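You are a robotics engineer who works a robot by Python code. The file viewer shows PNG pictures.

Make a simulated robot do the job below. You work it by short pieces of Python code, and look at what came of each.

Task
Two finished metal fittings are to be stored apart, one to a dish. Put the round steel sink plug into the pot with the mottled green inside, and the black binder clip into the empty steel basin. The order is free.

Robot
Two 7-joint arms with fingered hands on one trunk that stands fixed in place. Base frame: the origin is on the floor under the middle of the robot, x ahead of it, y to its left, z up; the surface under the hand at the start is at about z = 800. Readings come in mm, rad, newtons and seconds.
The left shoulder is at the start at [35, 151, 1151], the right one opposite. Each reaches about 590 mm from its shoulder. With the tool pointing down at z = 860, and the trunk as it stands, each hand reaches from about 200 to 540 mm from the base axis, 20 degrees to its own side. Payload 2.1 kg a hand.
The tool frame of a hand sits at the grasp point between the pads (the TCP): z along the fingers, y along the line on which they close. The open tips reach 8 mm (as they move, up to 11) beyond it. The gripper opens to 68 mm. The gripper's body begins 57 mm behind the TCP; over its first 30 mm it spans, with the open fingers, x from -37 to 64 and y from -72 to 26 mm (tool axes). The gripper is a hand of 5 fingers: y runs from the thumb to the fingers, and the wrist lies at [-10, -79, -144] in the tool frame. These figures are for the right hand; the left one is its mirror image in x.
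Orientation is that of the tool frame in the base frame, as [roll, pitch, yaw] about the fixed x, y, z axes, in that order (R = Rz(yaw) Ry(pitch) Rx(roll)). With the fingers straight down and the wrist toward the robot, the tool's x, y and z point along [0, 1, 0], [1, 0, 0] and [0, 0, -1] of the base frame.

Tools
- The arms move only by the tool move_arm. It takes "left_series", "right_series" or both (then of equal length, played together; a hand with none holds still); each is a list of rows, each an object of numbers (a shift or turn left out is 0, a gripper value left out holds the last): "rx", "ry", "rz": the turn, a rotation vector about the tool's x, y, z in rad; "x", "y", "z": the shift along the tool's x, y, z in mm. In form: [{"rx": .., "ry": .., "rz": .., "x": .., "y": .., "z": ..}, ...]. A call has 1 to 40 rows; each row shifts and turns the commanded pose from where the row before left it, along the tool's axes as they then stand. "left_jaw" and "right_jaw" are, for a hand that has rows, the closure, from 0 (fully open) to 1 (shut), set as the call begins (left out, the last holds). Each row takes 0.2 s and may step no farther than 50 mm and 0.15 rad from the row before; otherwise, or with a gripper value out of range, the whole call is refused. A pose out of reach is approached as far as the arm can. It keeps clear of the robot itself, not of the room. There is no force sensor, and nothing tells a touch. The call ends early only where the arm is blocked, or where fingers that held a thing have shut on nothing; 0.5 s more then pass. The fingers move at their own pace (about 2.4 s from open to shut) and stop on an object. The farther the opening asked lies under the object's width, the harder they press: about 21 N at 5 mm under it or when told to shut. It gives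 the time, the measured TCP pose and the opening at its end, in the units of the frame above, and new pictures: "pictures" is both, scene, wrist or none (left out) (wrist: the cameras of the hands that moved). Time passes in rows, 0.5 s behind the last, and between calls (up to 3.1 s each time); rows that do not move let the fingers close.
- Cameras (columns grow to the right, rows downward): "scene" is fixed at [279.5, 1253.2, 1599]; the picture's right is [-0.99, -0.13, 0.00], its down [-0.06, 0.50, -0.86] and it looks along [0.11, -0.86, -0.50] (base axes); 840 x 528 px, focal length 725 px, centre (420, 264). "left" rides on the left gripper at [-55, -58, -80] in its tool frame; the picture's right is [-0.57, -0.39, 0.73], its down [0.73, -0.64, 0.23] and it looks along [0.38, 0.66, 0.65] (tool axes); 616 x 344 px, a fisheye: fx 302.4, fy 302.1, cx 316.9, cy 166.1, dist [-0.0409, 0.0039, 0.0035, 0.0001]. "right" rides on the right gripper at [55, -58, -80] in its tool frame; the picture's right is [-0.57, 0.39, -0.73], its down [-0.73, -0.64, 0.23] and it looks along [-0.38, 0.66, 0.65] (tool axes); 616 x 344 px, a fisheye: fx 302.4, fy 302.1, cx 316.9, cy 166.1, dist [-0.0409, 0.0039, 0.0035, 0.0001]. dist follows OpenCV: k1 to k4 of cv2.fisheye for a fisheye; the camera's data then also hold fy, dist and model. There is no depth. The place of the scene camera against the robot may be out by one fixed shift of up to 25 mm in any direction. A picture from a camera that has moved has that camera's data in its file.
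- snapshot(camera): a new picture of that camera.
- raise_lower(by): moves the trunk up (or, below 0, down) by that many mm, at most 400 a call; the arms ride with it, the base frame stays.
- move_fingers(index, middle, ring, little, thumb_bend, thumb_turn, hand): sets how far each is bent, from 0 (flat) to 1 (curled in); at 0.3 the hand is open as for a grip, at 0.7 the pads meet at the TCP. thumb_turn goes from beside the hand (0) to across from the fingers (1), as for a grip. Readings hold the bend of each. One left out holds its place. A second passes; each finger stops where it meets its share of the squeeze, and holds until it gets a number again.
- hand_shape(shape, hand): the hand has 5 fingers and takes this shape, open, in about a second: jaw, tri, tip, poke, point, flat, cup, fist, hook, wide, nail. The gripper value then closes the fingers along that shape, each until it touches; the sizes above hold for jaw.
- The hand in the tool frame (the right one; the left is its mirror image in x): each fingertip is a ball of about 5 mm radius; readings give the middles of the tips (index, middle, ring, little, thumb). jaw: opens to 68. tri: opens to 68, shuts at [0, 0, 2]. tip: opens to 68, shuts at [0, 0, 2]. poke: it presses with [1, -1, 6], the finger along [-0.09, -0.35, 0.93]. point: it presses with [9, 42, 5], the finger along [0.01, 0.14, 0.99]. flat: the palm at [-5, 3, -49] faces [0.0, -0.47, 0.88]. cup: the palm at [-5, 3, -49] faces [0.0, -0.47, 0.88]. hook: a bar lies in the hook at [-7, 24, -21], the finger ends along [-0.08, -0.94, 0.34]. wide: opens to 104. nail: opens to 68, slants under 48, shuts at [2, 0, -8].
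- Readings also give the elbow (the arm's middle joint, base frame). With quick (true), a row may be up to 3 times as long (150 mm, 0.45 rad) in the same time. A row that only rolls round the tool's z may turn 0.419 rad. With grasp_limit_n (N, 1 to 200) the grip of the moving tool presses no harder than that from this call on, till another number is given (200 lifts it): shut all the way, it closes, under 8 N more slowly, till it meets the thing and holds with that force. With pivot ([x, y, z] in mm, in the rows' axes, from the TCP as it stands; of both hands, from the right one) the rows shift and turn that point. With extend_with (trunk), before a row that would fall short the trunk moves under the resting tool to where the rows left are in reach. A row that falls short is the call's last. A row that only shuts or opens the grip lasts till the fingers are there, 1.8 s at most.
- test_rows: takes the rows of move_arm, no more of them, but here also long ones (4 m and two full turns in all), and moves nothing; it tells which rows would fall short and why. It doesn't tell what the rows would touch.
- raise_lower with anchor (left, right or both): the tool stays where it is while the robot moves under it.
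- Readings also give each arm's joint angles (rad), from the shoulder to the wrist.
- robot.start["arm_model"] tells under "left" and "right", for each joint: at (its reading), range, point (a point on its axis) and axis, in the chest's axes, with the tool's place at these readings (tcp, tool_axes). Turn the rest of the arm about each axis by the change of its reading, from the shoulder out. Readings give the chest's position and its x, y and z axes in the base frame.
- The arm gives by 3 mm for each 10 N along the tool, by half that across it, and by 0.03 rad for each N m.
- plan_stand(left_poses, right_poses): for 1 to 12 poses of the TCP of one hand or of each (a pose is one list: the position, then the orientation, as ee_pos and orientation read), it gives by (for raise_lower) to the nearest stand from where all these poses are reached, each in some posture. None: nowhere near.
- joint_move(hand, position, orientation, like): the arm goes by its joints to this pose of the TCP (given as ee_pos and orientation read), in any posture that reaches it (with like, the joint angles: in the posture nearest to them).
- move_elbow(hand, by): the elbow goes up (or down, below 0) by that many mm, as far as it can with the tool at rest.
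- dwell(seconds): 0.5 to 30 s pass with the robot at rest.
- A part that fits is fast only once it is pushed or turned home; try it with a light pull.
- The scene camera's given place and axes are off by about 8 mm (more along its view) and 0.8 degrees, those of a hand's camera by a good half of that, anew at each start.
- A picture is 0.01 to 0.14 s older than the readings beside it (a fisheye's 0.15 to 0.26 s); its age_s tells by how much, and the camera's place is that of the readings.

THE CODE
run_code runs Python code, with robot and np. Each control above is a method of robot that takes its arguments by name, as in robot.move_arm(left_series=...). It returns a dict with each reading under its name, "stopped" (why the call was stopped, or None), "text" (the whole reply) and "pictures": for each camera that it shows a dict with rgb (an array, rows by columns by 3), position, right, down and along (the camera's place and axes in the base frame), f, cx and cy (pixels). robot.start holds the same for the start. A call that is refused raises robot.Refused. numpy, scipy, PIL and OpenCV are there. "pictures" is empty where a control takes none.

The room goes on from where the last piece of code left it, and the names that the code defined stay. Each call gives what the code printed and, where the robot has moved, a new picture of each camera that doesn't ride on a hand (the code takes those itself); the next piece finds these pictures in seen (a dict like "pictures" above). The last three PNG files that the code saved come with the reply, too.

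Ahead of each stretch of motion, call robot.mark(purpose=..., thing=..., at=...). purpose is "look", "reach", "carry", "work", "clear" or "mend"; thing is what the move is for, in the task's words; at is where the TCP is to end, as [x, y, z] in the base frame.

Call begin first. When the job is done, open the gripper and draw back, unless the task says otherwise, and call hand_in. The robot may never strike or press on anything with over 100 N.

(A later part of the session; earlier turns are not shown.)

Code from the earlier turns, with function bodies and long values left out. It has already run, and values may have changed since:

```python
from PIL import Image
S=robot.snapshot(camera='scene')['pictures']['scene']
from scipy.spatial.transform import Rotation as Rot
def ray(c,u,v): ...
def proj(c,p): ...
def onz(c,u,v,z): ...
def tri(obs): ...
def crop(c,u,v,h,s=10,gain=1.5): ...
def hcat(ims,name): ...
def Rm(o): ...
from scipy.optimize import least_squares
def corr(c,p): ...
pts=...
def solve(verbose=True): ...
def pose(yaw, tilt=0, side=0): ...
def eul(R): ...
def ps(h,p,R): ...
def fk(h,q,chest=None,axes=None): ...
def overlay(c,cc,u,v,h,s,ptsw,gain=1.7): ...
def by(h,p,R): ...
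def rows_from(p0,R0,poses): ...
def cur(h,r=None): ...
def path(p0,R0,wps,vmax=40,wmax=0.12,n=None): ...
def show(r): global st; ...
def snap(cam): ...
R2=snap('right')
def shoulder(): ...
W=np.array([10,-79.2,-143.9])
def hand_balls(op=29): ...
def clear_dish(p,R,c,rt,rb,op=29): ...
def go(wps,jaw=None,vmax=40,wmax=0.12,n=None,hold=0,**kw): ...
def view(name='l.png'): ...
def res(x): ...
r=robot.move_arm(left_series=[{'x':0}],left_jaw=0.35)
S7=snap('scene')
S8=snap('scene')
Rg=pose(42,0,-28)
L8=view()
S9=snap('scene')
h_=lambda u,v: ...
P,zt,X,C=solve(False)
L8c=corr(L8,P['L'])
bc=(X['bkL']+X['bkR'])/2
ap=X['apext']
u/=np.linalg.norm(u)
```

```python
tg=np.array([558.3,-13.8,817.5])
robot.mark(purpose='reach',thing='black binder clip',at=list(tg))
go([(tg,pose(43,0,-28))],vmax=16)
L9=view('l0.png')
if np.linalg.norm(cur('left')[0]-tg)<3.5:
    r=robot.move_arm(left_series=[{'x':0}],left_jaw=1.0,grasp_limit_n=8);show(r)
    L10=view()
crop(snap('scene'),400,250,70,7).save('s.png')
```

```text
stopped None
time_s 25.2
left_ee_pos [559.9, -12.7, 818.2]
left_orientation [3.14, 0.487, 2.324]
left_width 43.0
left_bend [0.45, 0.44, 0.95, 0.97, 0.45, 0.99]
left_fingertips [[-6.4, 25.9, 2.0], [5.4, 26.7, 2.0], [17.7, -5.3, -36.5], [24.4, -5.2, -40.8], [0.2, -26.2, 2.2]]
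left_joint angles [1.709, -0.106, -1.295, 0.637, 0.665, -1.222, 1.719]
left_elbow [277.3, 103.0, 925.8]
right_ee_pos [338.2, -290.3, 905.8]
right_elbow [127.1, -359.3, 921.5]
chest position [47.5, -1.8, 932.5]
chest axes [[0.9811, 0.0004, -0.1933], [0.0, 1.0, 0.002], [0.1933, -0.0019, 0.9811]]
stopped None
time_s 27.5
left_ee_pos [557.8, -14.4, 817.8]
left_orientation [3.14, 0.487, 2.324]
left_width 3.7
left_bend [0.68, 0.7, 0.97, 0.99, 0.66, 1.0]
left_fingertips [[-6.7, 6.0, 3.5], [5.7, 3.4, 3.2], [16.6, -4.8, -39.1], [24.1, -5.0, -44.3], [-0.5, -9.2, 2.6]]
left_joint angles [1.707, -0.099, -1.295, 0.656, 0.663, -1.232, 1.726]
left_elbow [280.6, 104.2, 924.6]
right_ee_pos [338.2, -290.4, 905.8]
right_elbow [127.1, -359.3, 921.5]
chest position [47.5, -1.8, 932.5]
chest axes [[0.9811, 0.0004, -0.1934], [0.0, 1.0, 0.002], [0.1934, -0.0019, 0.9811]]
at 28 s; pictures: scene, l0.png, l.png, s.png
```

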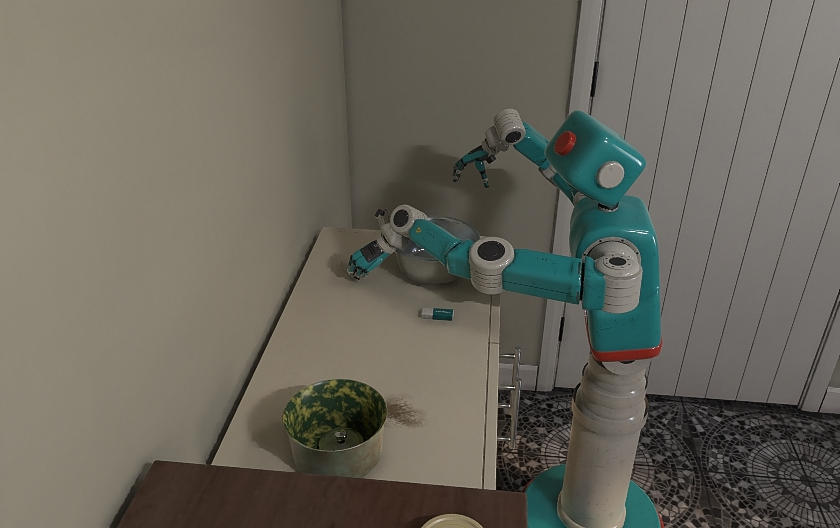

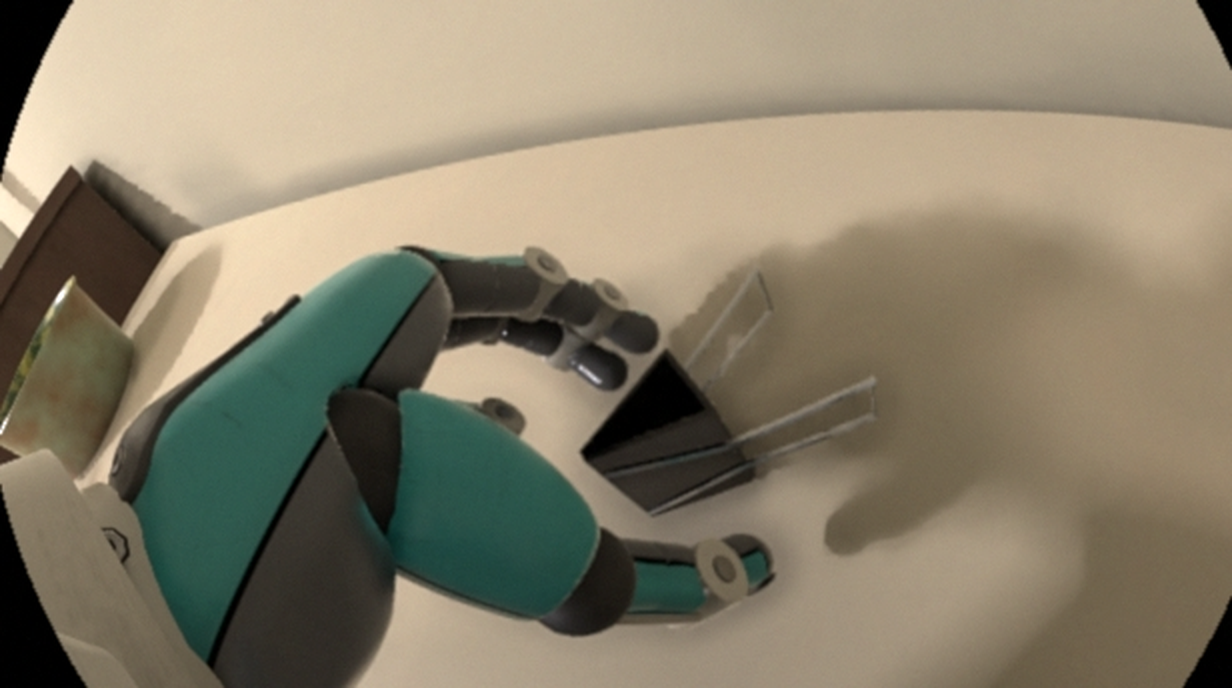

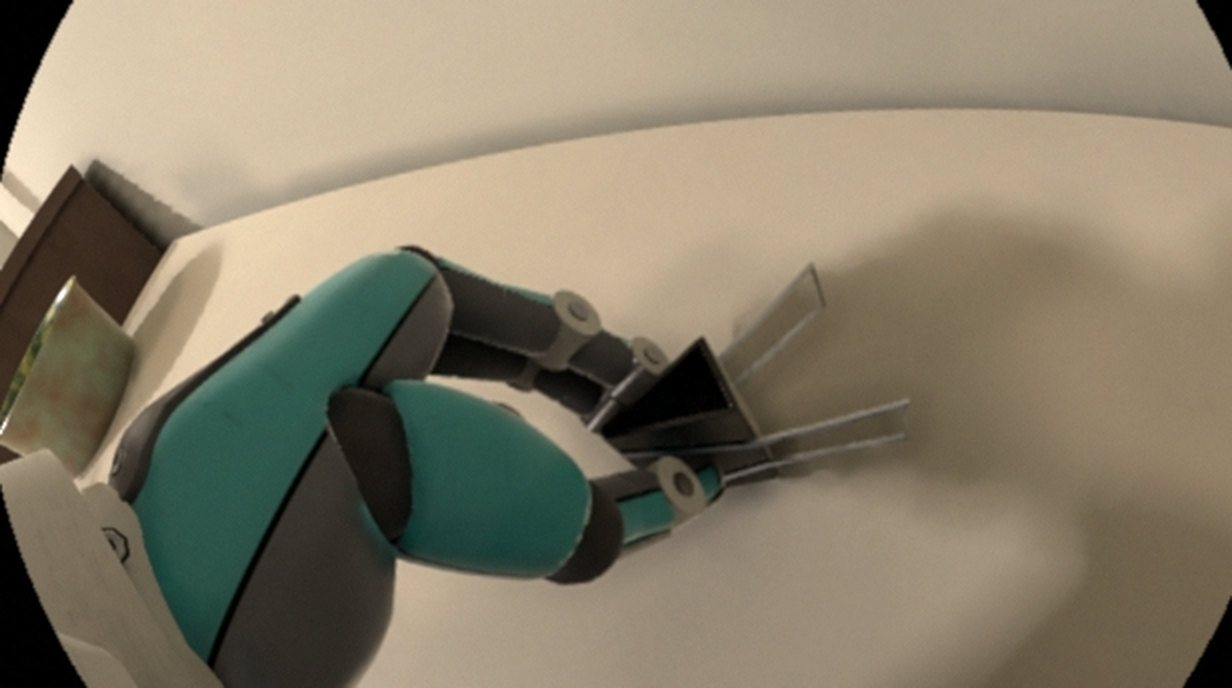

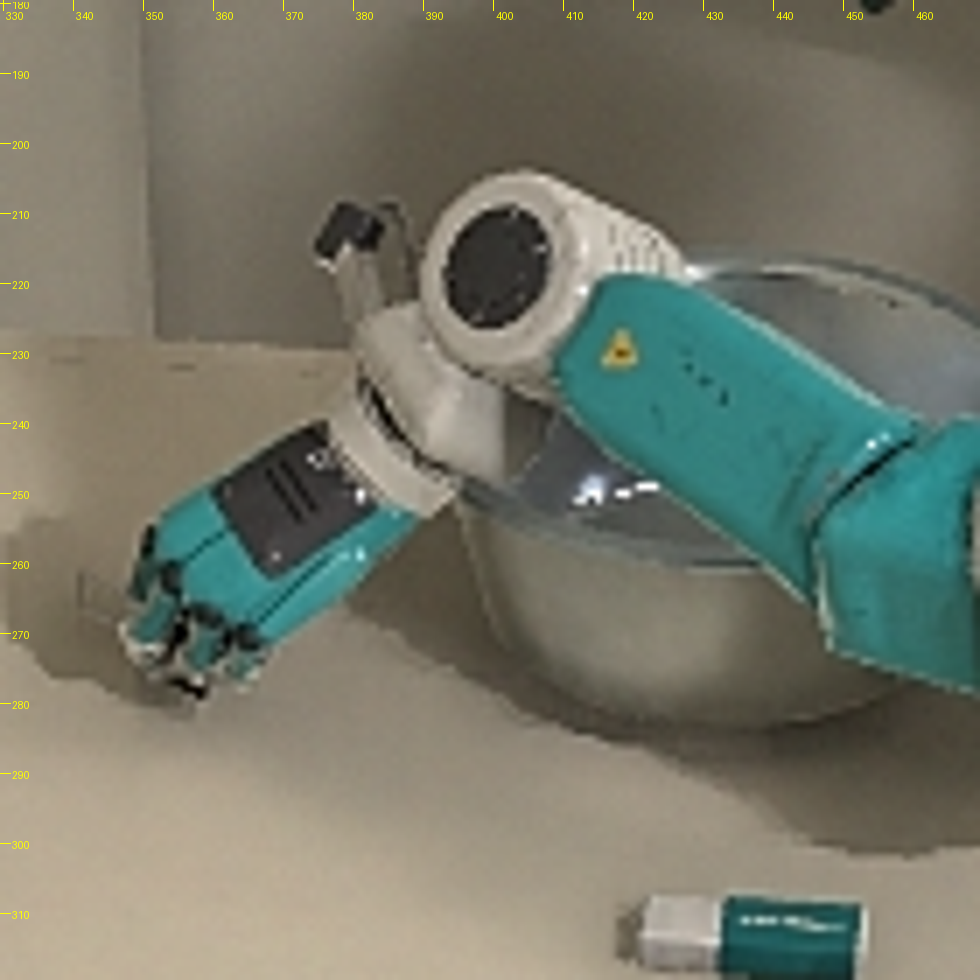

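```python
rr=robot.snapshot(camera='left');print(rr['text'][:400]);L11=rr['pictures']['left'];L11['g']='L'
hcat([crop(L10,375,195,85,4,2),crop(L11,375,195,85,4,2)],'c.png')
L9c=corr(L9,P['L']);L10c=corr(L10,P['L'])
M=[X['bkL'],X['bkR'],X['apext'],np.array([*X['bkR'][:2],797.5])]
for a,b in [((822,337),(759,271)),((828,363),(772,311)),((913,421),(875,377)),((911,445),(874,414))]:
    zz=820 if a[1] in (337,421) else 808
    M.append(onz(L9c,*h_(*b),zz))
M=np.array(M)
ob=[(703,336),(735,405),(603,440),(778,477),(812,263),(824,305),(908,401),(905,436)]
c0=M[:4].mean(0)
f=lambda x:Rot.from_rotvec(x[3:]).apply(M-c0)+c0+x[:3]
s=least_squares(lambda x:np.concatenate([proj(L10c,q)-h_(*o) for q,o in zip(f(s_:=x),ob)]),np.zeros(6));print(s.x.round(3),s.cost)
allp=np.vstack([M,[[*X['bkL'][:2],797.5],X['apexb']]]);allp=Rot.from_rotvec(s.x[3:]).apply(allp-c0)+c0+s.x[:3];print(allp.round(0))
p,R=cur('left');clipT=(allp-p)@R;print(clipT.round(0))
for yaw,tilt,side in [(43,0,-28),(30,0,-20),(20,0,-20),(20,0,-15),(10,0,-15),(0,0,-15),(20,0,-10)]:
    Rb=pose(yaw,tilt,side);z=802.5-(clipT@Rb.T)[:,2].min();out=[]
    for dx in range(-10,35,5):
        for dy in range(-35,15,5):
            tp=np.array([404.5+dx,-77.5+dy,z]);cp=clipT@Rb.T+tp
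            rmax=np.linalg.norm(cp[:,:2]-[404.5,-77.5],axis=1).max()
            if rmax<62: c=clear_dish(tp,Rb,C['basin'],89,70,24);out.append((round(c[0],1),dx,dy,round(z),round(rmax),c[1]))
    out.sort(key=lambda o:-o[0]);print(yaw,tilt,side,out[0])
```

```text
Traceback (most recent call last):
  File "code25", line 13
SyntaxError: assignment expression cannot be used in a comprehension iterable expression
at 28 s; pictures: none, as the robot has not moved
```

```python
L11=snap('left')
hcat([crop(L10,375,195,85,4,2),crop(L11,375,195,85,4,2)],'c.png')
L9c=corr(L9,P['L']);L10c=corr(L10,P['L'])
M=[X['bkL'],X['bkR'],X['apext'],np.array([*X['bkR'][:2],797.5])]
for zz,b in [(820,(759,271)),(808,(772,311)),(820,(875,377)),(808,(874,414))]:
    M.append(onz(L9c,*h_(*b),zz))
M=np.array(M)
ob=[(703,336),(735,405),(603,440),(778,477),(812,263),(824,305),(908,401),(905,436)]
c0=M[:4].mean(0)
f=lambda x:Rot.from_rotvec(x[3:]).apply(M-c0)+c0+x[:3]
s=least_squares(lambda x:np.concatenate([proj(L10c,q)-h_(*o) for q,o in zip(f(x),ob)]),np.zeros(6));print(s.x.round(3),s.cost)
allp=np.vstack([M,[[*X['bkL'][:2],797.5],X['apexb']]]);allp=Rot.from_rotvec(s.x[3:]).apply(allp-c0)+c0+s.x[:3];print(allp.round(0))
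p,R=cur('left');clipT=(allp-p)@R;print(clipT.round(0))
for yaw,tilt,side in [(43,0,-28),(30,0,-20),(20,0,-20),(20,0,-15),(10,0,-15),(0,0,-15),(20,0,-10)]:
    Rb=pose(yaw,tilt,side);z=802.5-(clipT@Rb.T)[:,2].min();out=[]
    for dx in range(-10,35,5):
        for dy in range(-35,15,5):
            tp=np.array([404.5+dx,-77.5+dy,z]);cp=clipT@Rb.T+tp
            rmax=np.linalg.norm(cp[:,:2]-[404.5,-77.5],axis=1).max()
            if rmax<62: c=clear_dish(tp,Rb,C['basin'],89,70,24);out.append((round(c[0],1),dx,dy,round(z),round(rmax),c[1]))
    out.sort(key=lambda o:-o[0]);print(yaw,tilt,side,out[0])
```

```text
[ 0.26  -5.042  2.754 -0.025 -0.012 -0.219] 14.259895989960116
[[571. -22. 833.]
 [558. -31. 833.]
 [552.  -7. 832.]
 [559. -32. 800.]
 [597. -37. 823.]
 [595. -37. 811.]
 [568. -58. 824.]
 [566. -57. 812.]
 [572. -23. 800.]
 [552.  -9. 800.]]
[[-20.   5.  -7.]
 [-18. -11.  -8.]
 [  1.   1. -17.]
 [ -4. -11.  22.]
 [-41.  13.  15.]
 [-34.  12.  25.]
 [-37. -23.  13.]
 [-30. -23.  23.]
 [ -6.   4.  23.]
 [ 15.  -1.  12.]]
43 0 -28 (np.float64(20.2), 15, -5, 820, 61, array([  24.,  -59., -104.]))
30 0 -20 (np.float64(30.7), 10, -10, 822, 59, array([  18.,  -64., -100.]))
20 0 -20 (np.float64(31.4), 10, -10, 822, 59, array([  18.,  -64., -100.]))
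20 0 -15 (np.float64(34.6), 5, -10, 823, 56, array([-58., -64., -86.]))
10 0 -15 (np.float64(35.1), 5, -10, 823, 56, array([-58., -64., -86.]))
0 0 -15 (np.float64(34.6), 0, -10, 823, 55, array([-58., -64., -86.]))
20 0 -10 (np.float64(33.2), 5, 0, 824, 48, array([-58., -64., -86.]))
at 28 s; pictures: c.png
```

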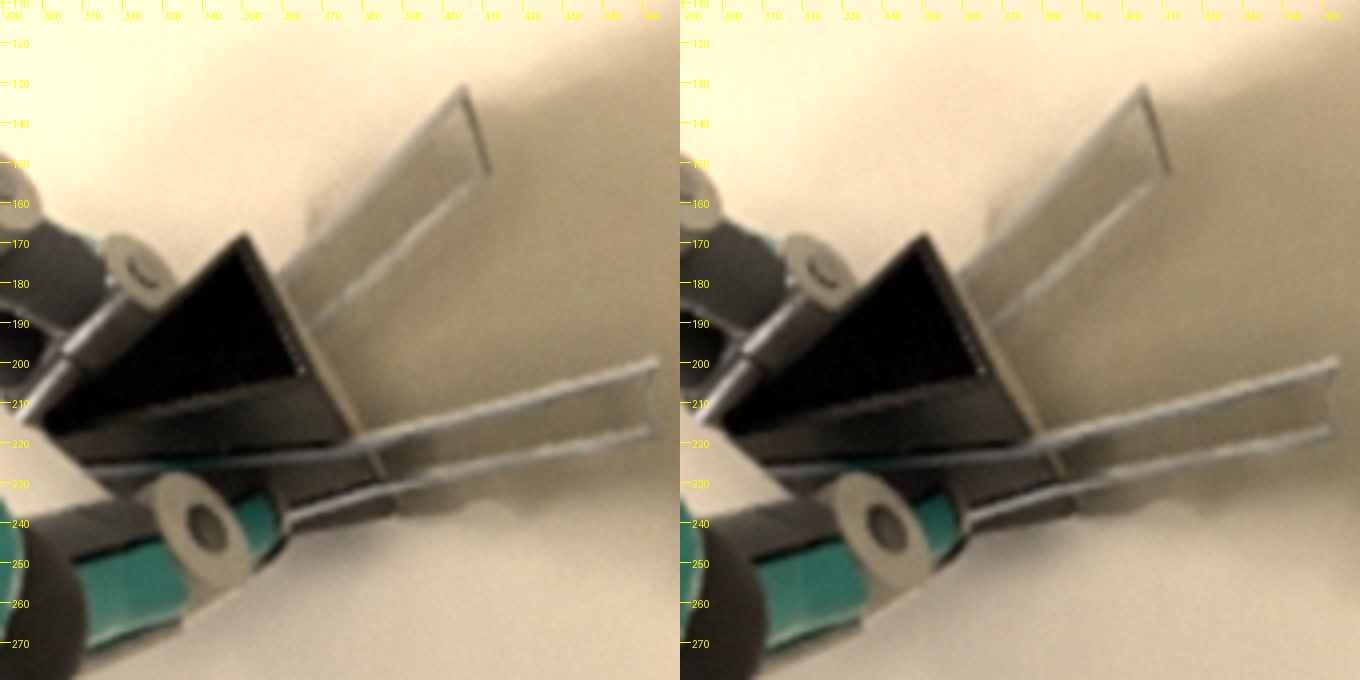

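```python
Rb=pose(22,0,-27)
wps=[([550,-12,862],pose(41,0,-28)),([518,-27,914],pose(35,2,-28)),([455,-63,916],pose(26,3,-28)),([420,-83,872],pose(22,1,-27)),([415,-86,820],Rb)]
pp=path(*cur('left'),wps,vmax=22)
for p,R in pp:
    cp=clipT@R.T+p;rr=np.linalg.norm(cp[:,:2]-C['basin'][:2],axis=1)
    print(p.round(0),round(clear_dish(p,R,C['basin'],93,71,10)[0]),round(np.hypot(rr-93,cp[:,2]-873).min()))
robot.mark(purpose='carry',thing='black binder clip',at=[415,-86,820])
go(wps,vmax=22)
L12=view();crop(snap('scene'),440,240,70,7).save('s.png')
```

```text
[557. -13. 825.] 15 75
[555. -12. 843.] 25 67
[549. -12. 864.] 40 61
[542. -15. 884.] 42 52
[532. -20. 903.] 41 43
[516. -28. 914.] 38 33
[497. -38. 915.] 34 24
[479. -49. 916.] 32 26
[460. -60. 916.] 40 36
[443. -70. 910.] 49 38
[430. -77. 895.] 52 34
[421. -82. 876.] 46 33
[417. -85. 854.] 40 36
[415. -86. 836.] 36 47
[415. -86. 824.] 26 55
[415. -86. 820.] 22 59
stopped None
time_s 31.0
left_ee_pos [413.0, -84.8, 821.8]
left_orientation [-3.139, 0.47, 1.958]
left_width 2.8
left_bend [0.68, 0.7, 1.0, 1.0, 0.65, 1.0]
left_fingertips [[-7.3, 4.9, 2.8], [6.9, 3.9, 2.1], [15.6, -2.2, -42.6], [24.4, -3.6, -46.1], [-0.5, -9.2, 2.6]]
left_joint angles [1.768, 0.143, -1.497, 1.71, 0.819, -1.511, 2.11]
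left_elbow [282.5, 158.9, 934.1]
right_ee_pos [338.1, -290.4, 905.9]
right_elbow [127.1, -359.3, 921.5]
chest position [47.2, -1.7, 932.5]
chest axes [[0.9812, 0.0004, -0.193], [0.0, 1.0, 0.0018], [0.193, -0.0018, 0.9812]]
at 31 s; pictures: scene, l.png, s.png
```

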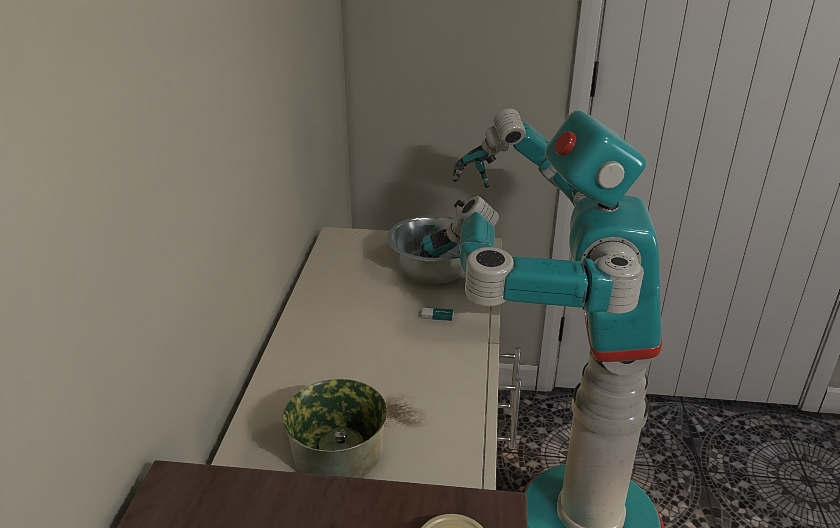

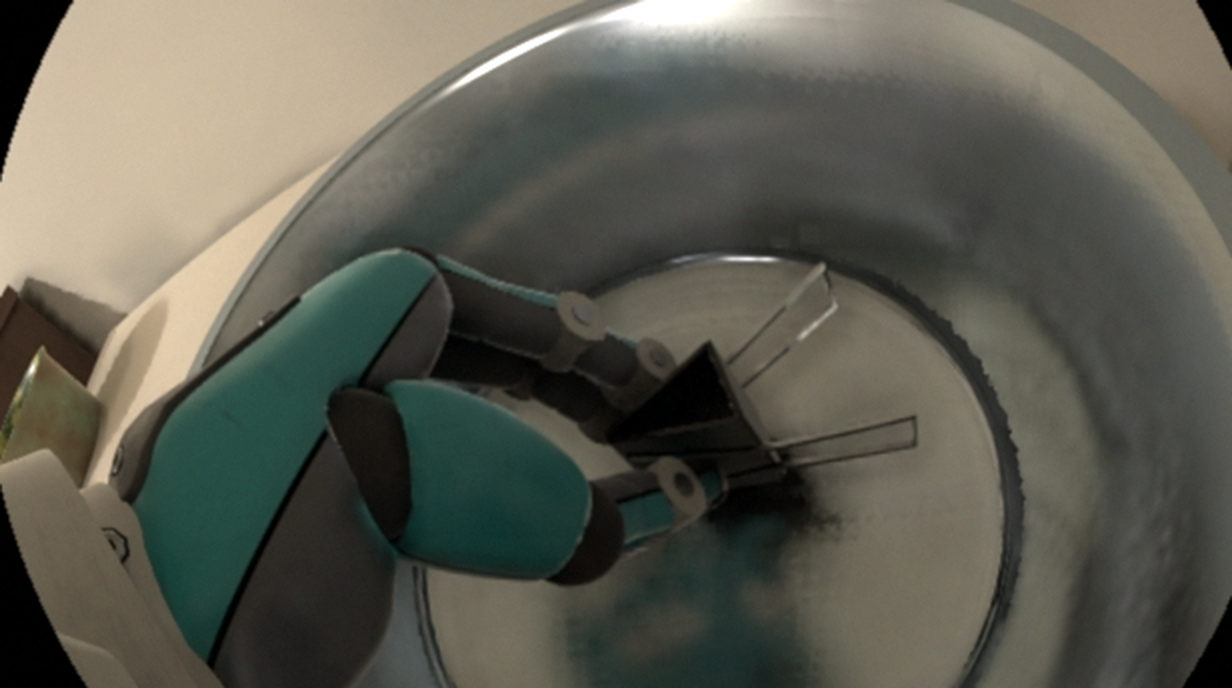

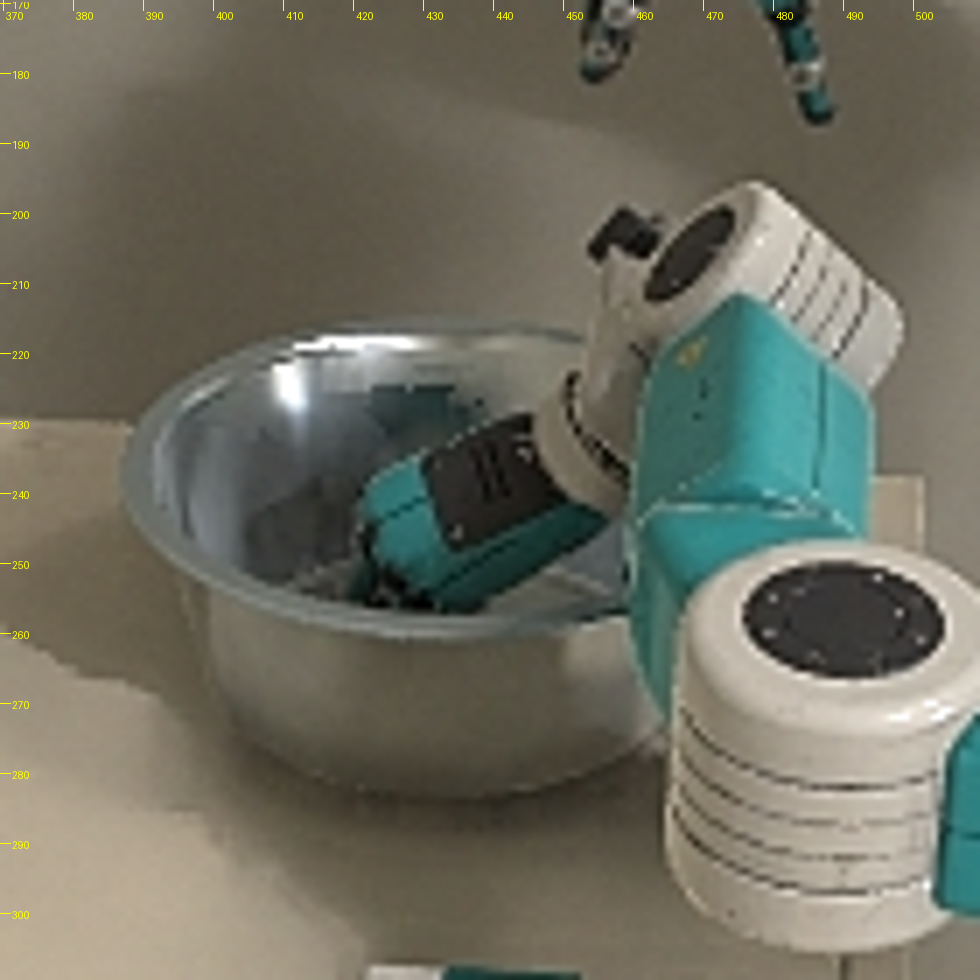

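```python
wps=[([408,-76,880],pose(22,2,-27)),([402,-45,945],pose(18,8,-27)),([400,10,975],pose(12,14,-25))]
print(robot.test_rows(left_series=rows_from(*cur('left'),path(*cur('left'),wps,35)))['text'])
robot.mark(purpose='clear',thing='black binder clip',at=[400,10,975])
r=robot.move_arm(left_series=[{'x':0}],left_jaw=0.4);show(r)
L13=view('l0.png')
go(wps,jaw=0.0,vmax=35)
L14=view();Sf=snap('scene')
a=Image.fromarray(S['rgb']).crop((260,190,540,490)).resize((700,750),Image.LANCZOS);b=Image.fromarray(Sf['rgb']).crop((260,190,540,490)).resize((700,750),Image.LANCZOS)
hcat([a,b],'s.png')
```

```text
every row is in reach
left fingertips at the last pose, as now bent (base frame): [[409.0, 4.0, 975.0], [406.0, 17.0, 970.0], [385.0, 40.0, 1004.0], [382.0, 49.0, 1003.0], [394.0, 8.0, 970.0]]
stopped None
time_s 33.3
left_ee_pos [415.4, -85.4, 822.1]
left_orientation [-3.137, 0.468, 1.959]
left_width 41.6
left_bend [0.46, 0.46, 0.95, 0.96, 0.44, 1.0]
left_fingertips [[-6.7, 25.2, 1.6], [6.1, 25.2, 3.2], [16.5, -4.9, -37.0], [23.9, -6.0, -41.2], [0.0, -25.2, 2.2]]
left_joint angles [1.766, 0.136, -1.497, 1.691, 0.819, -1.503, 2.1]
left_elbow [282.9, 158.5, 933.0]
right_ee_pos [338.2, -290.3, 905.8]
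right_elbow [127.1, -359.3, 921.5]
chest position [47.2, -1.7, 932.4]
chest axes [[0.9812, 0.0004, -0.1931], [0.0, 1.0, 0.0019], [0.1931, -0.0018, 0.9812]]
stopped None
time_s 35.3
left_ee_pos [398.6, 11.2, 974.1]
left_orientation [2.875, 0.426, 1.668]
left_width 65.3
left_bend [0.31, 0.3, 0.95, 0.96, 0.33, 0.98]
left_fingertips [[-6.0, 36.9, 1.5], [6.1, 39.1, 3.0], [16.5, -4.9, -37.0], [23.9, -6.0, -41.2], [0.1, -38.4, 0.9]]
left_joint angles [2.08, 0.548, -1.229, 1.965, 1.1, -1.573, 1.682]
left_elbow [247.4, 245.2, 1000.4]
right_ee_pos [338.2, -290.2, 905.9]
right_elbow [125.6, -362.2, 923.0]
chest position [46.7, -0.6, 933.2]
chest axes [[0.9814, 0.0002, -0.1922], [0.0, 1.0, 0.0011], [0.1922, -0.001, 0.9814]]
at 35 s; pictures: scene, l0.png, l.png, s.png
```

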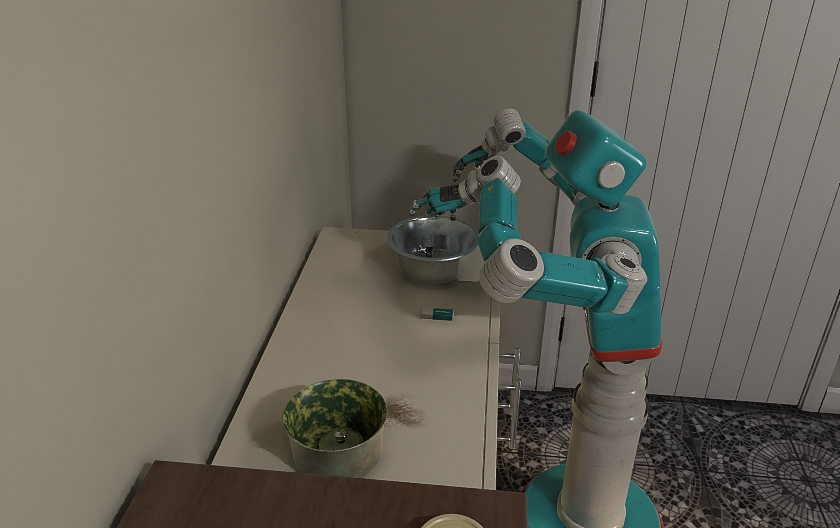

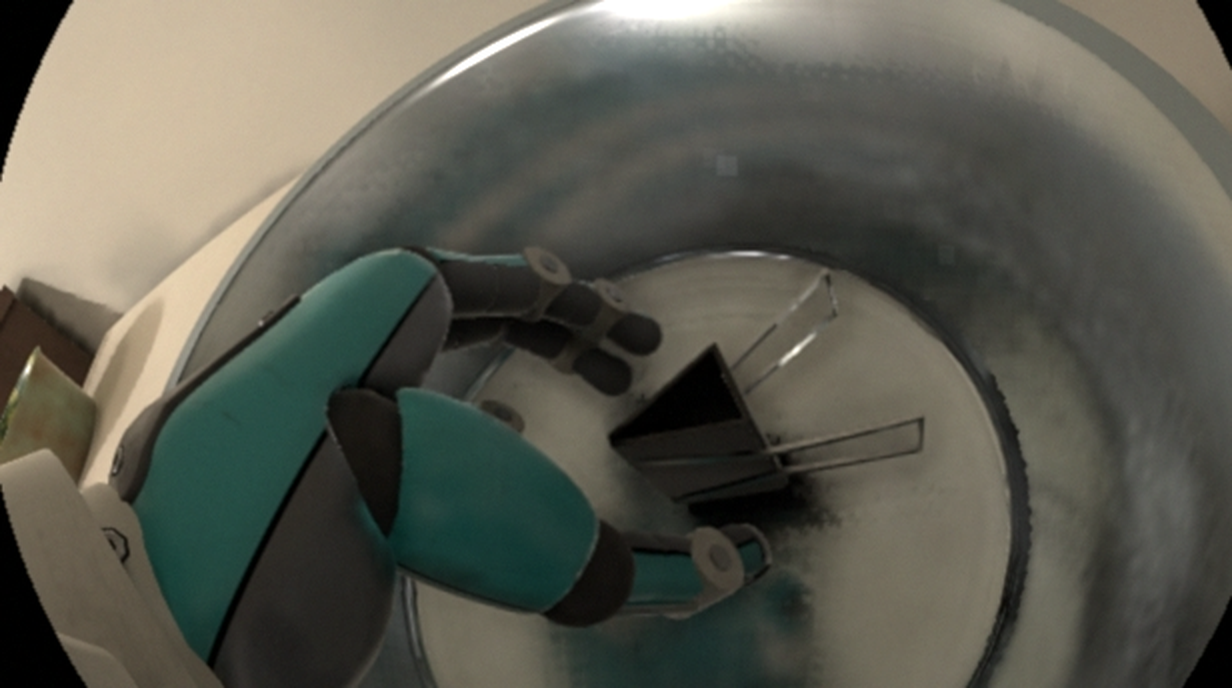

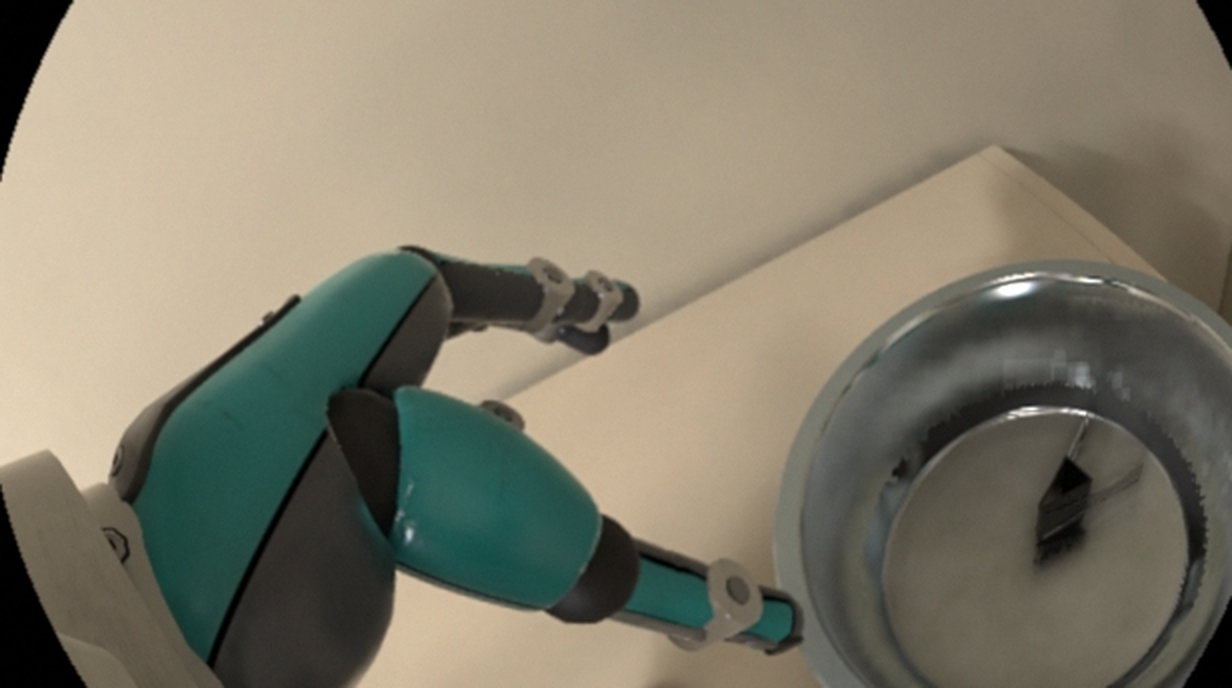

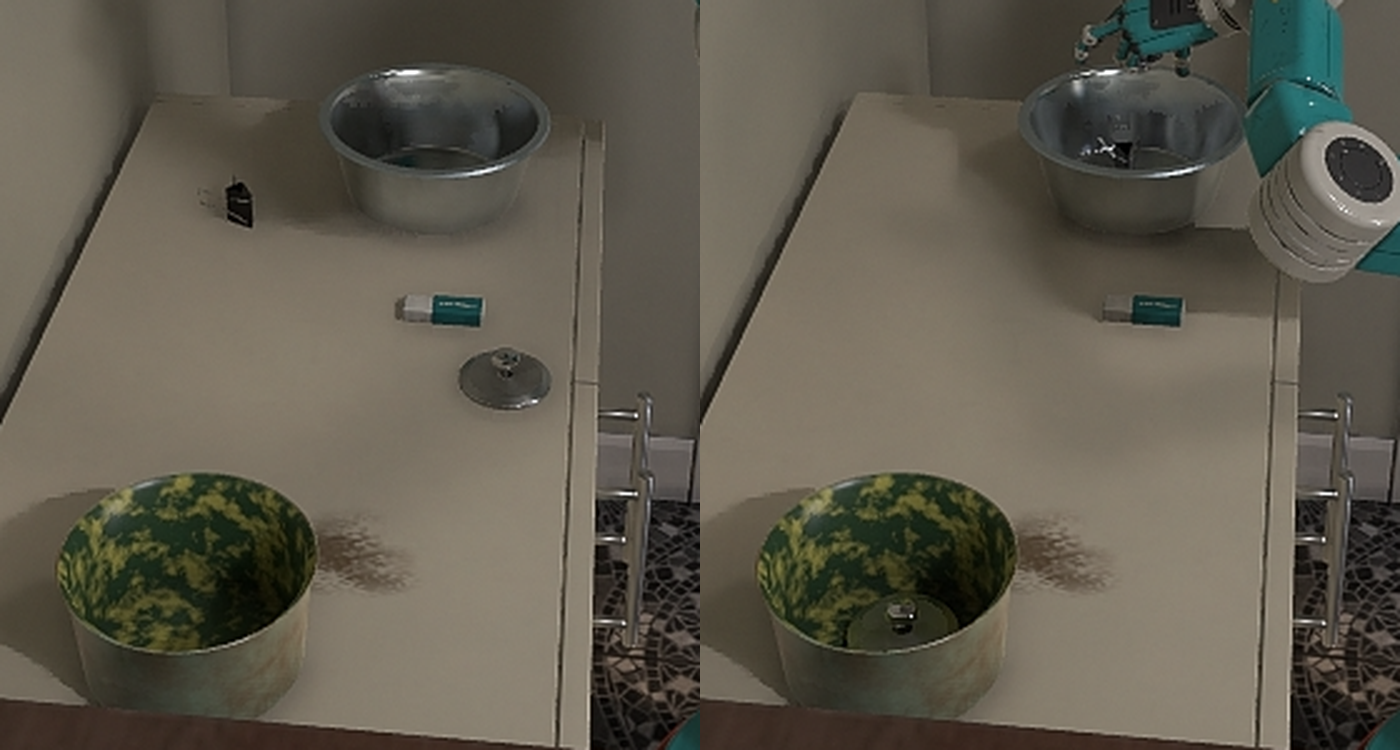

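```python
hcat([crop(c,415,248,40,5) for c in (S,S8,S9,Sf)],'c.png')
def fitc(c,ps,z=872.8):
    q=np.array([onz(corr(c,P[c['g']]),*h_(*p),z)[:2] for p in ps])
    return least_squares(lambda x:np.linalg.norm(q-x,axis=1)-97,[404,-77]).x.round(1)
print('basin now',fitc(L14,[(1060,259),(900,303),(805,415),(773,545),(815,680),(1170,280)]),'start',C['basin'].round(1))
Rf=snap('right');hcat([Image.fromarray(R2['rgb']),Image.fromarray(Rf['rgb'])],'r.png');print(R2['position'],Rf['position'])
```

```text
basin now [408.8 -75.6] start [404.  -76.9 872.8  97. ]
[ 302.9 -220.1  985.7] [ 303.2 -218.4  986. ]
at 35 s; pictures: c.png, r.png
```

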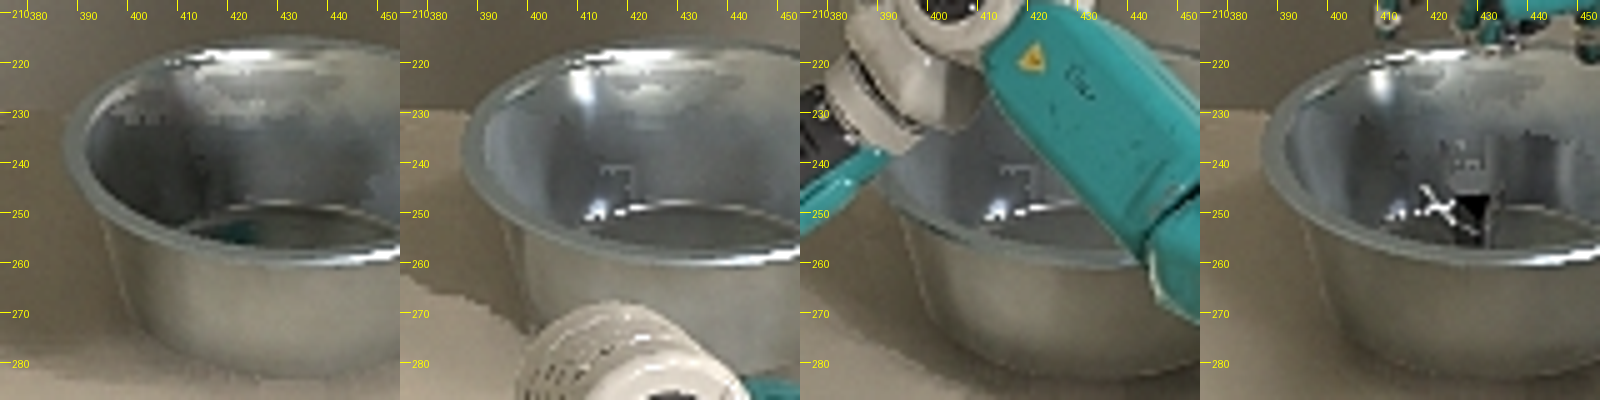

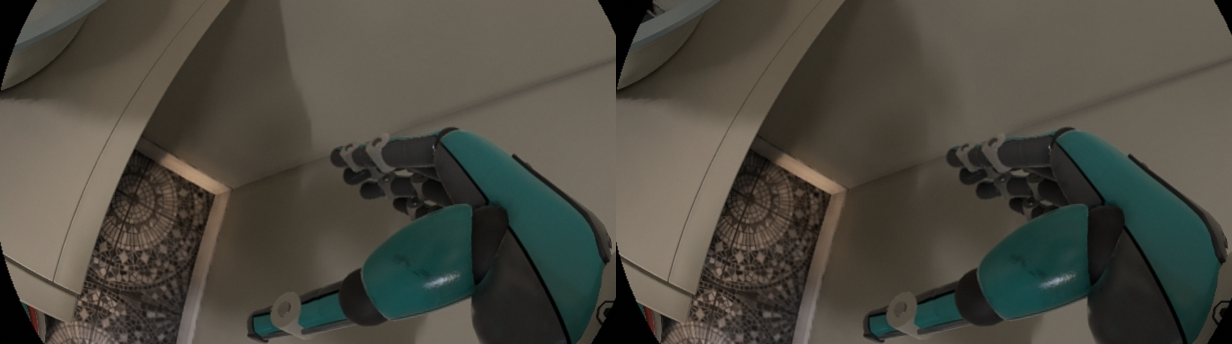

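Request:
hand_in()

```text
Handed in.
```

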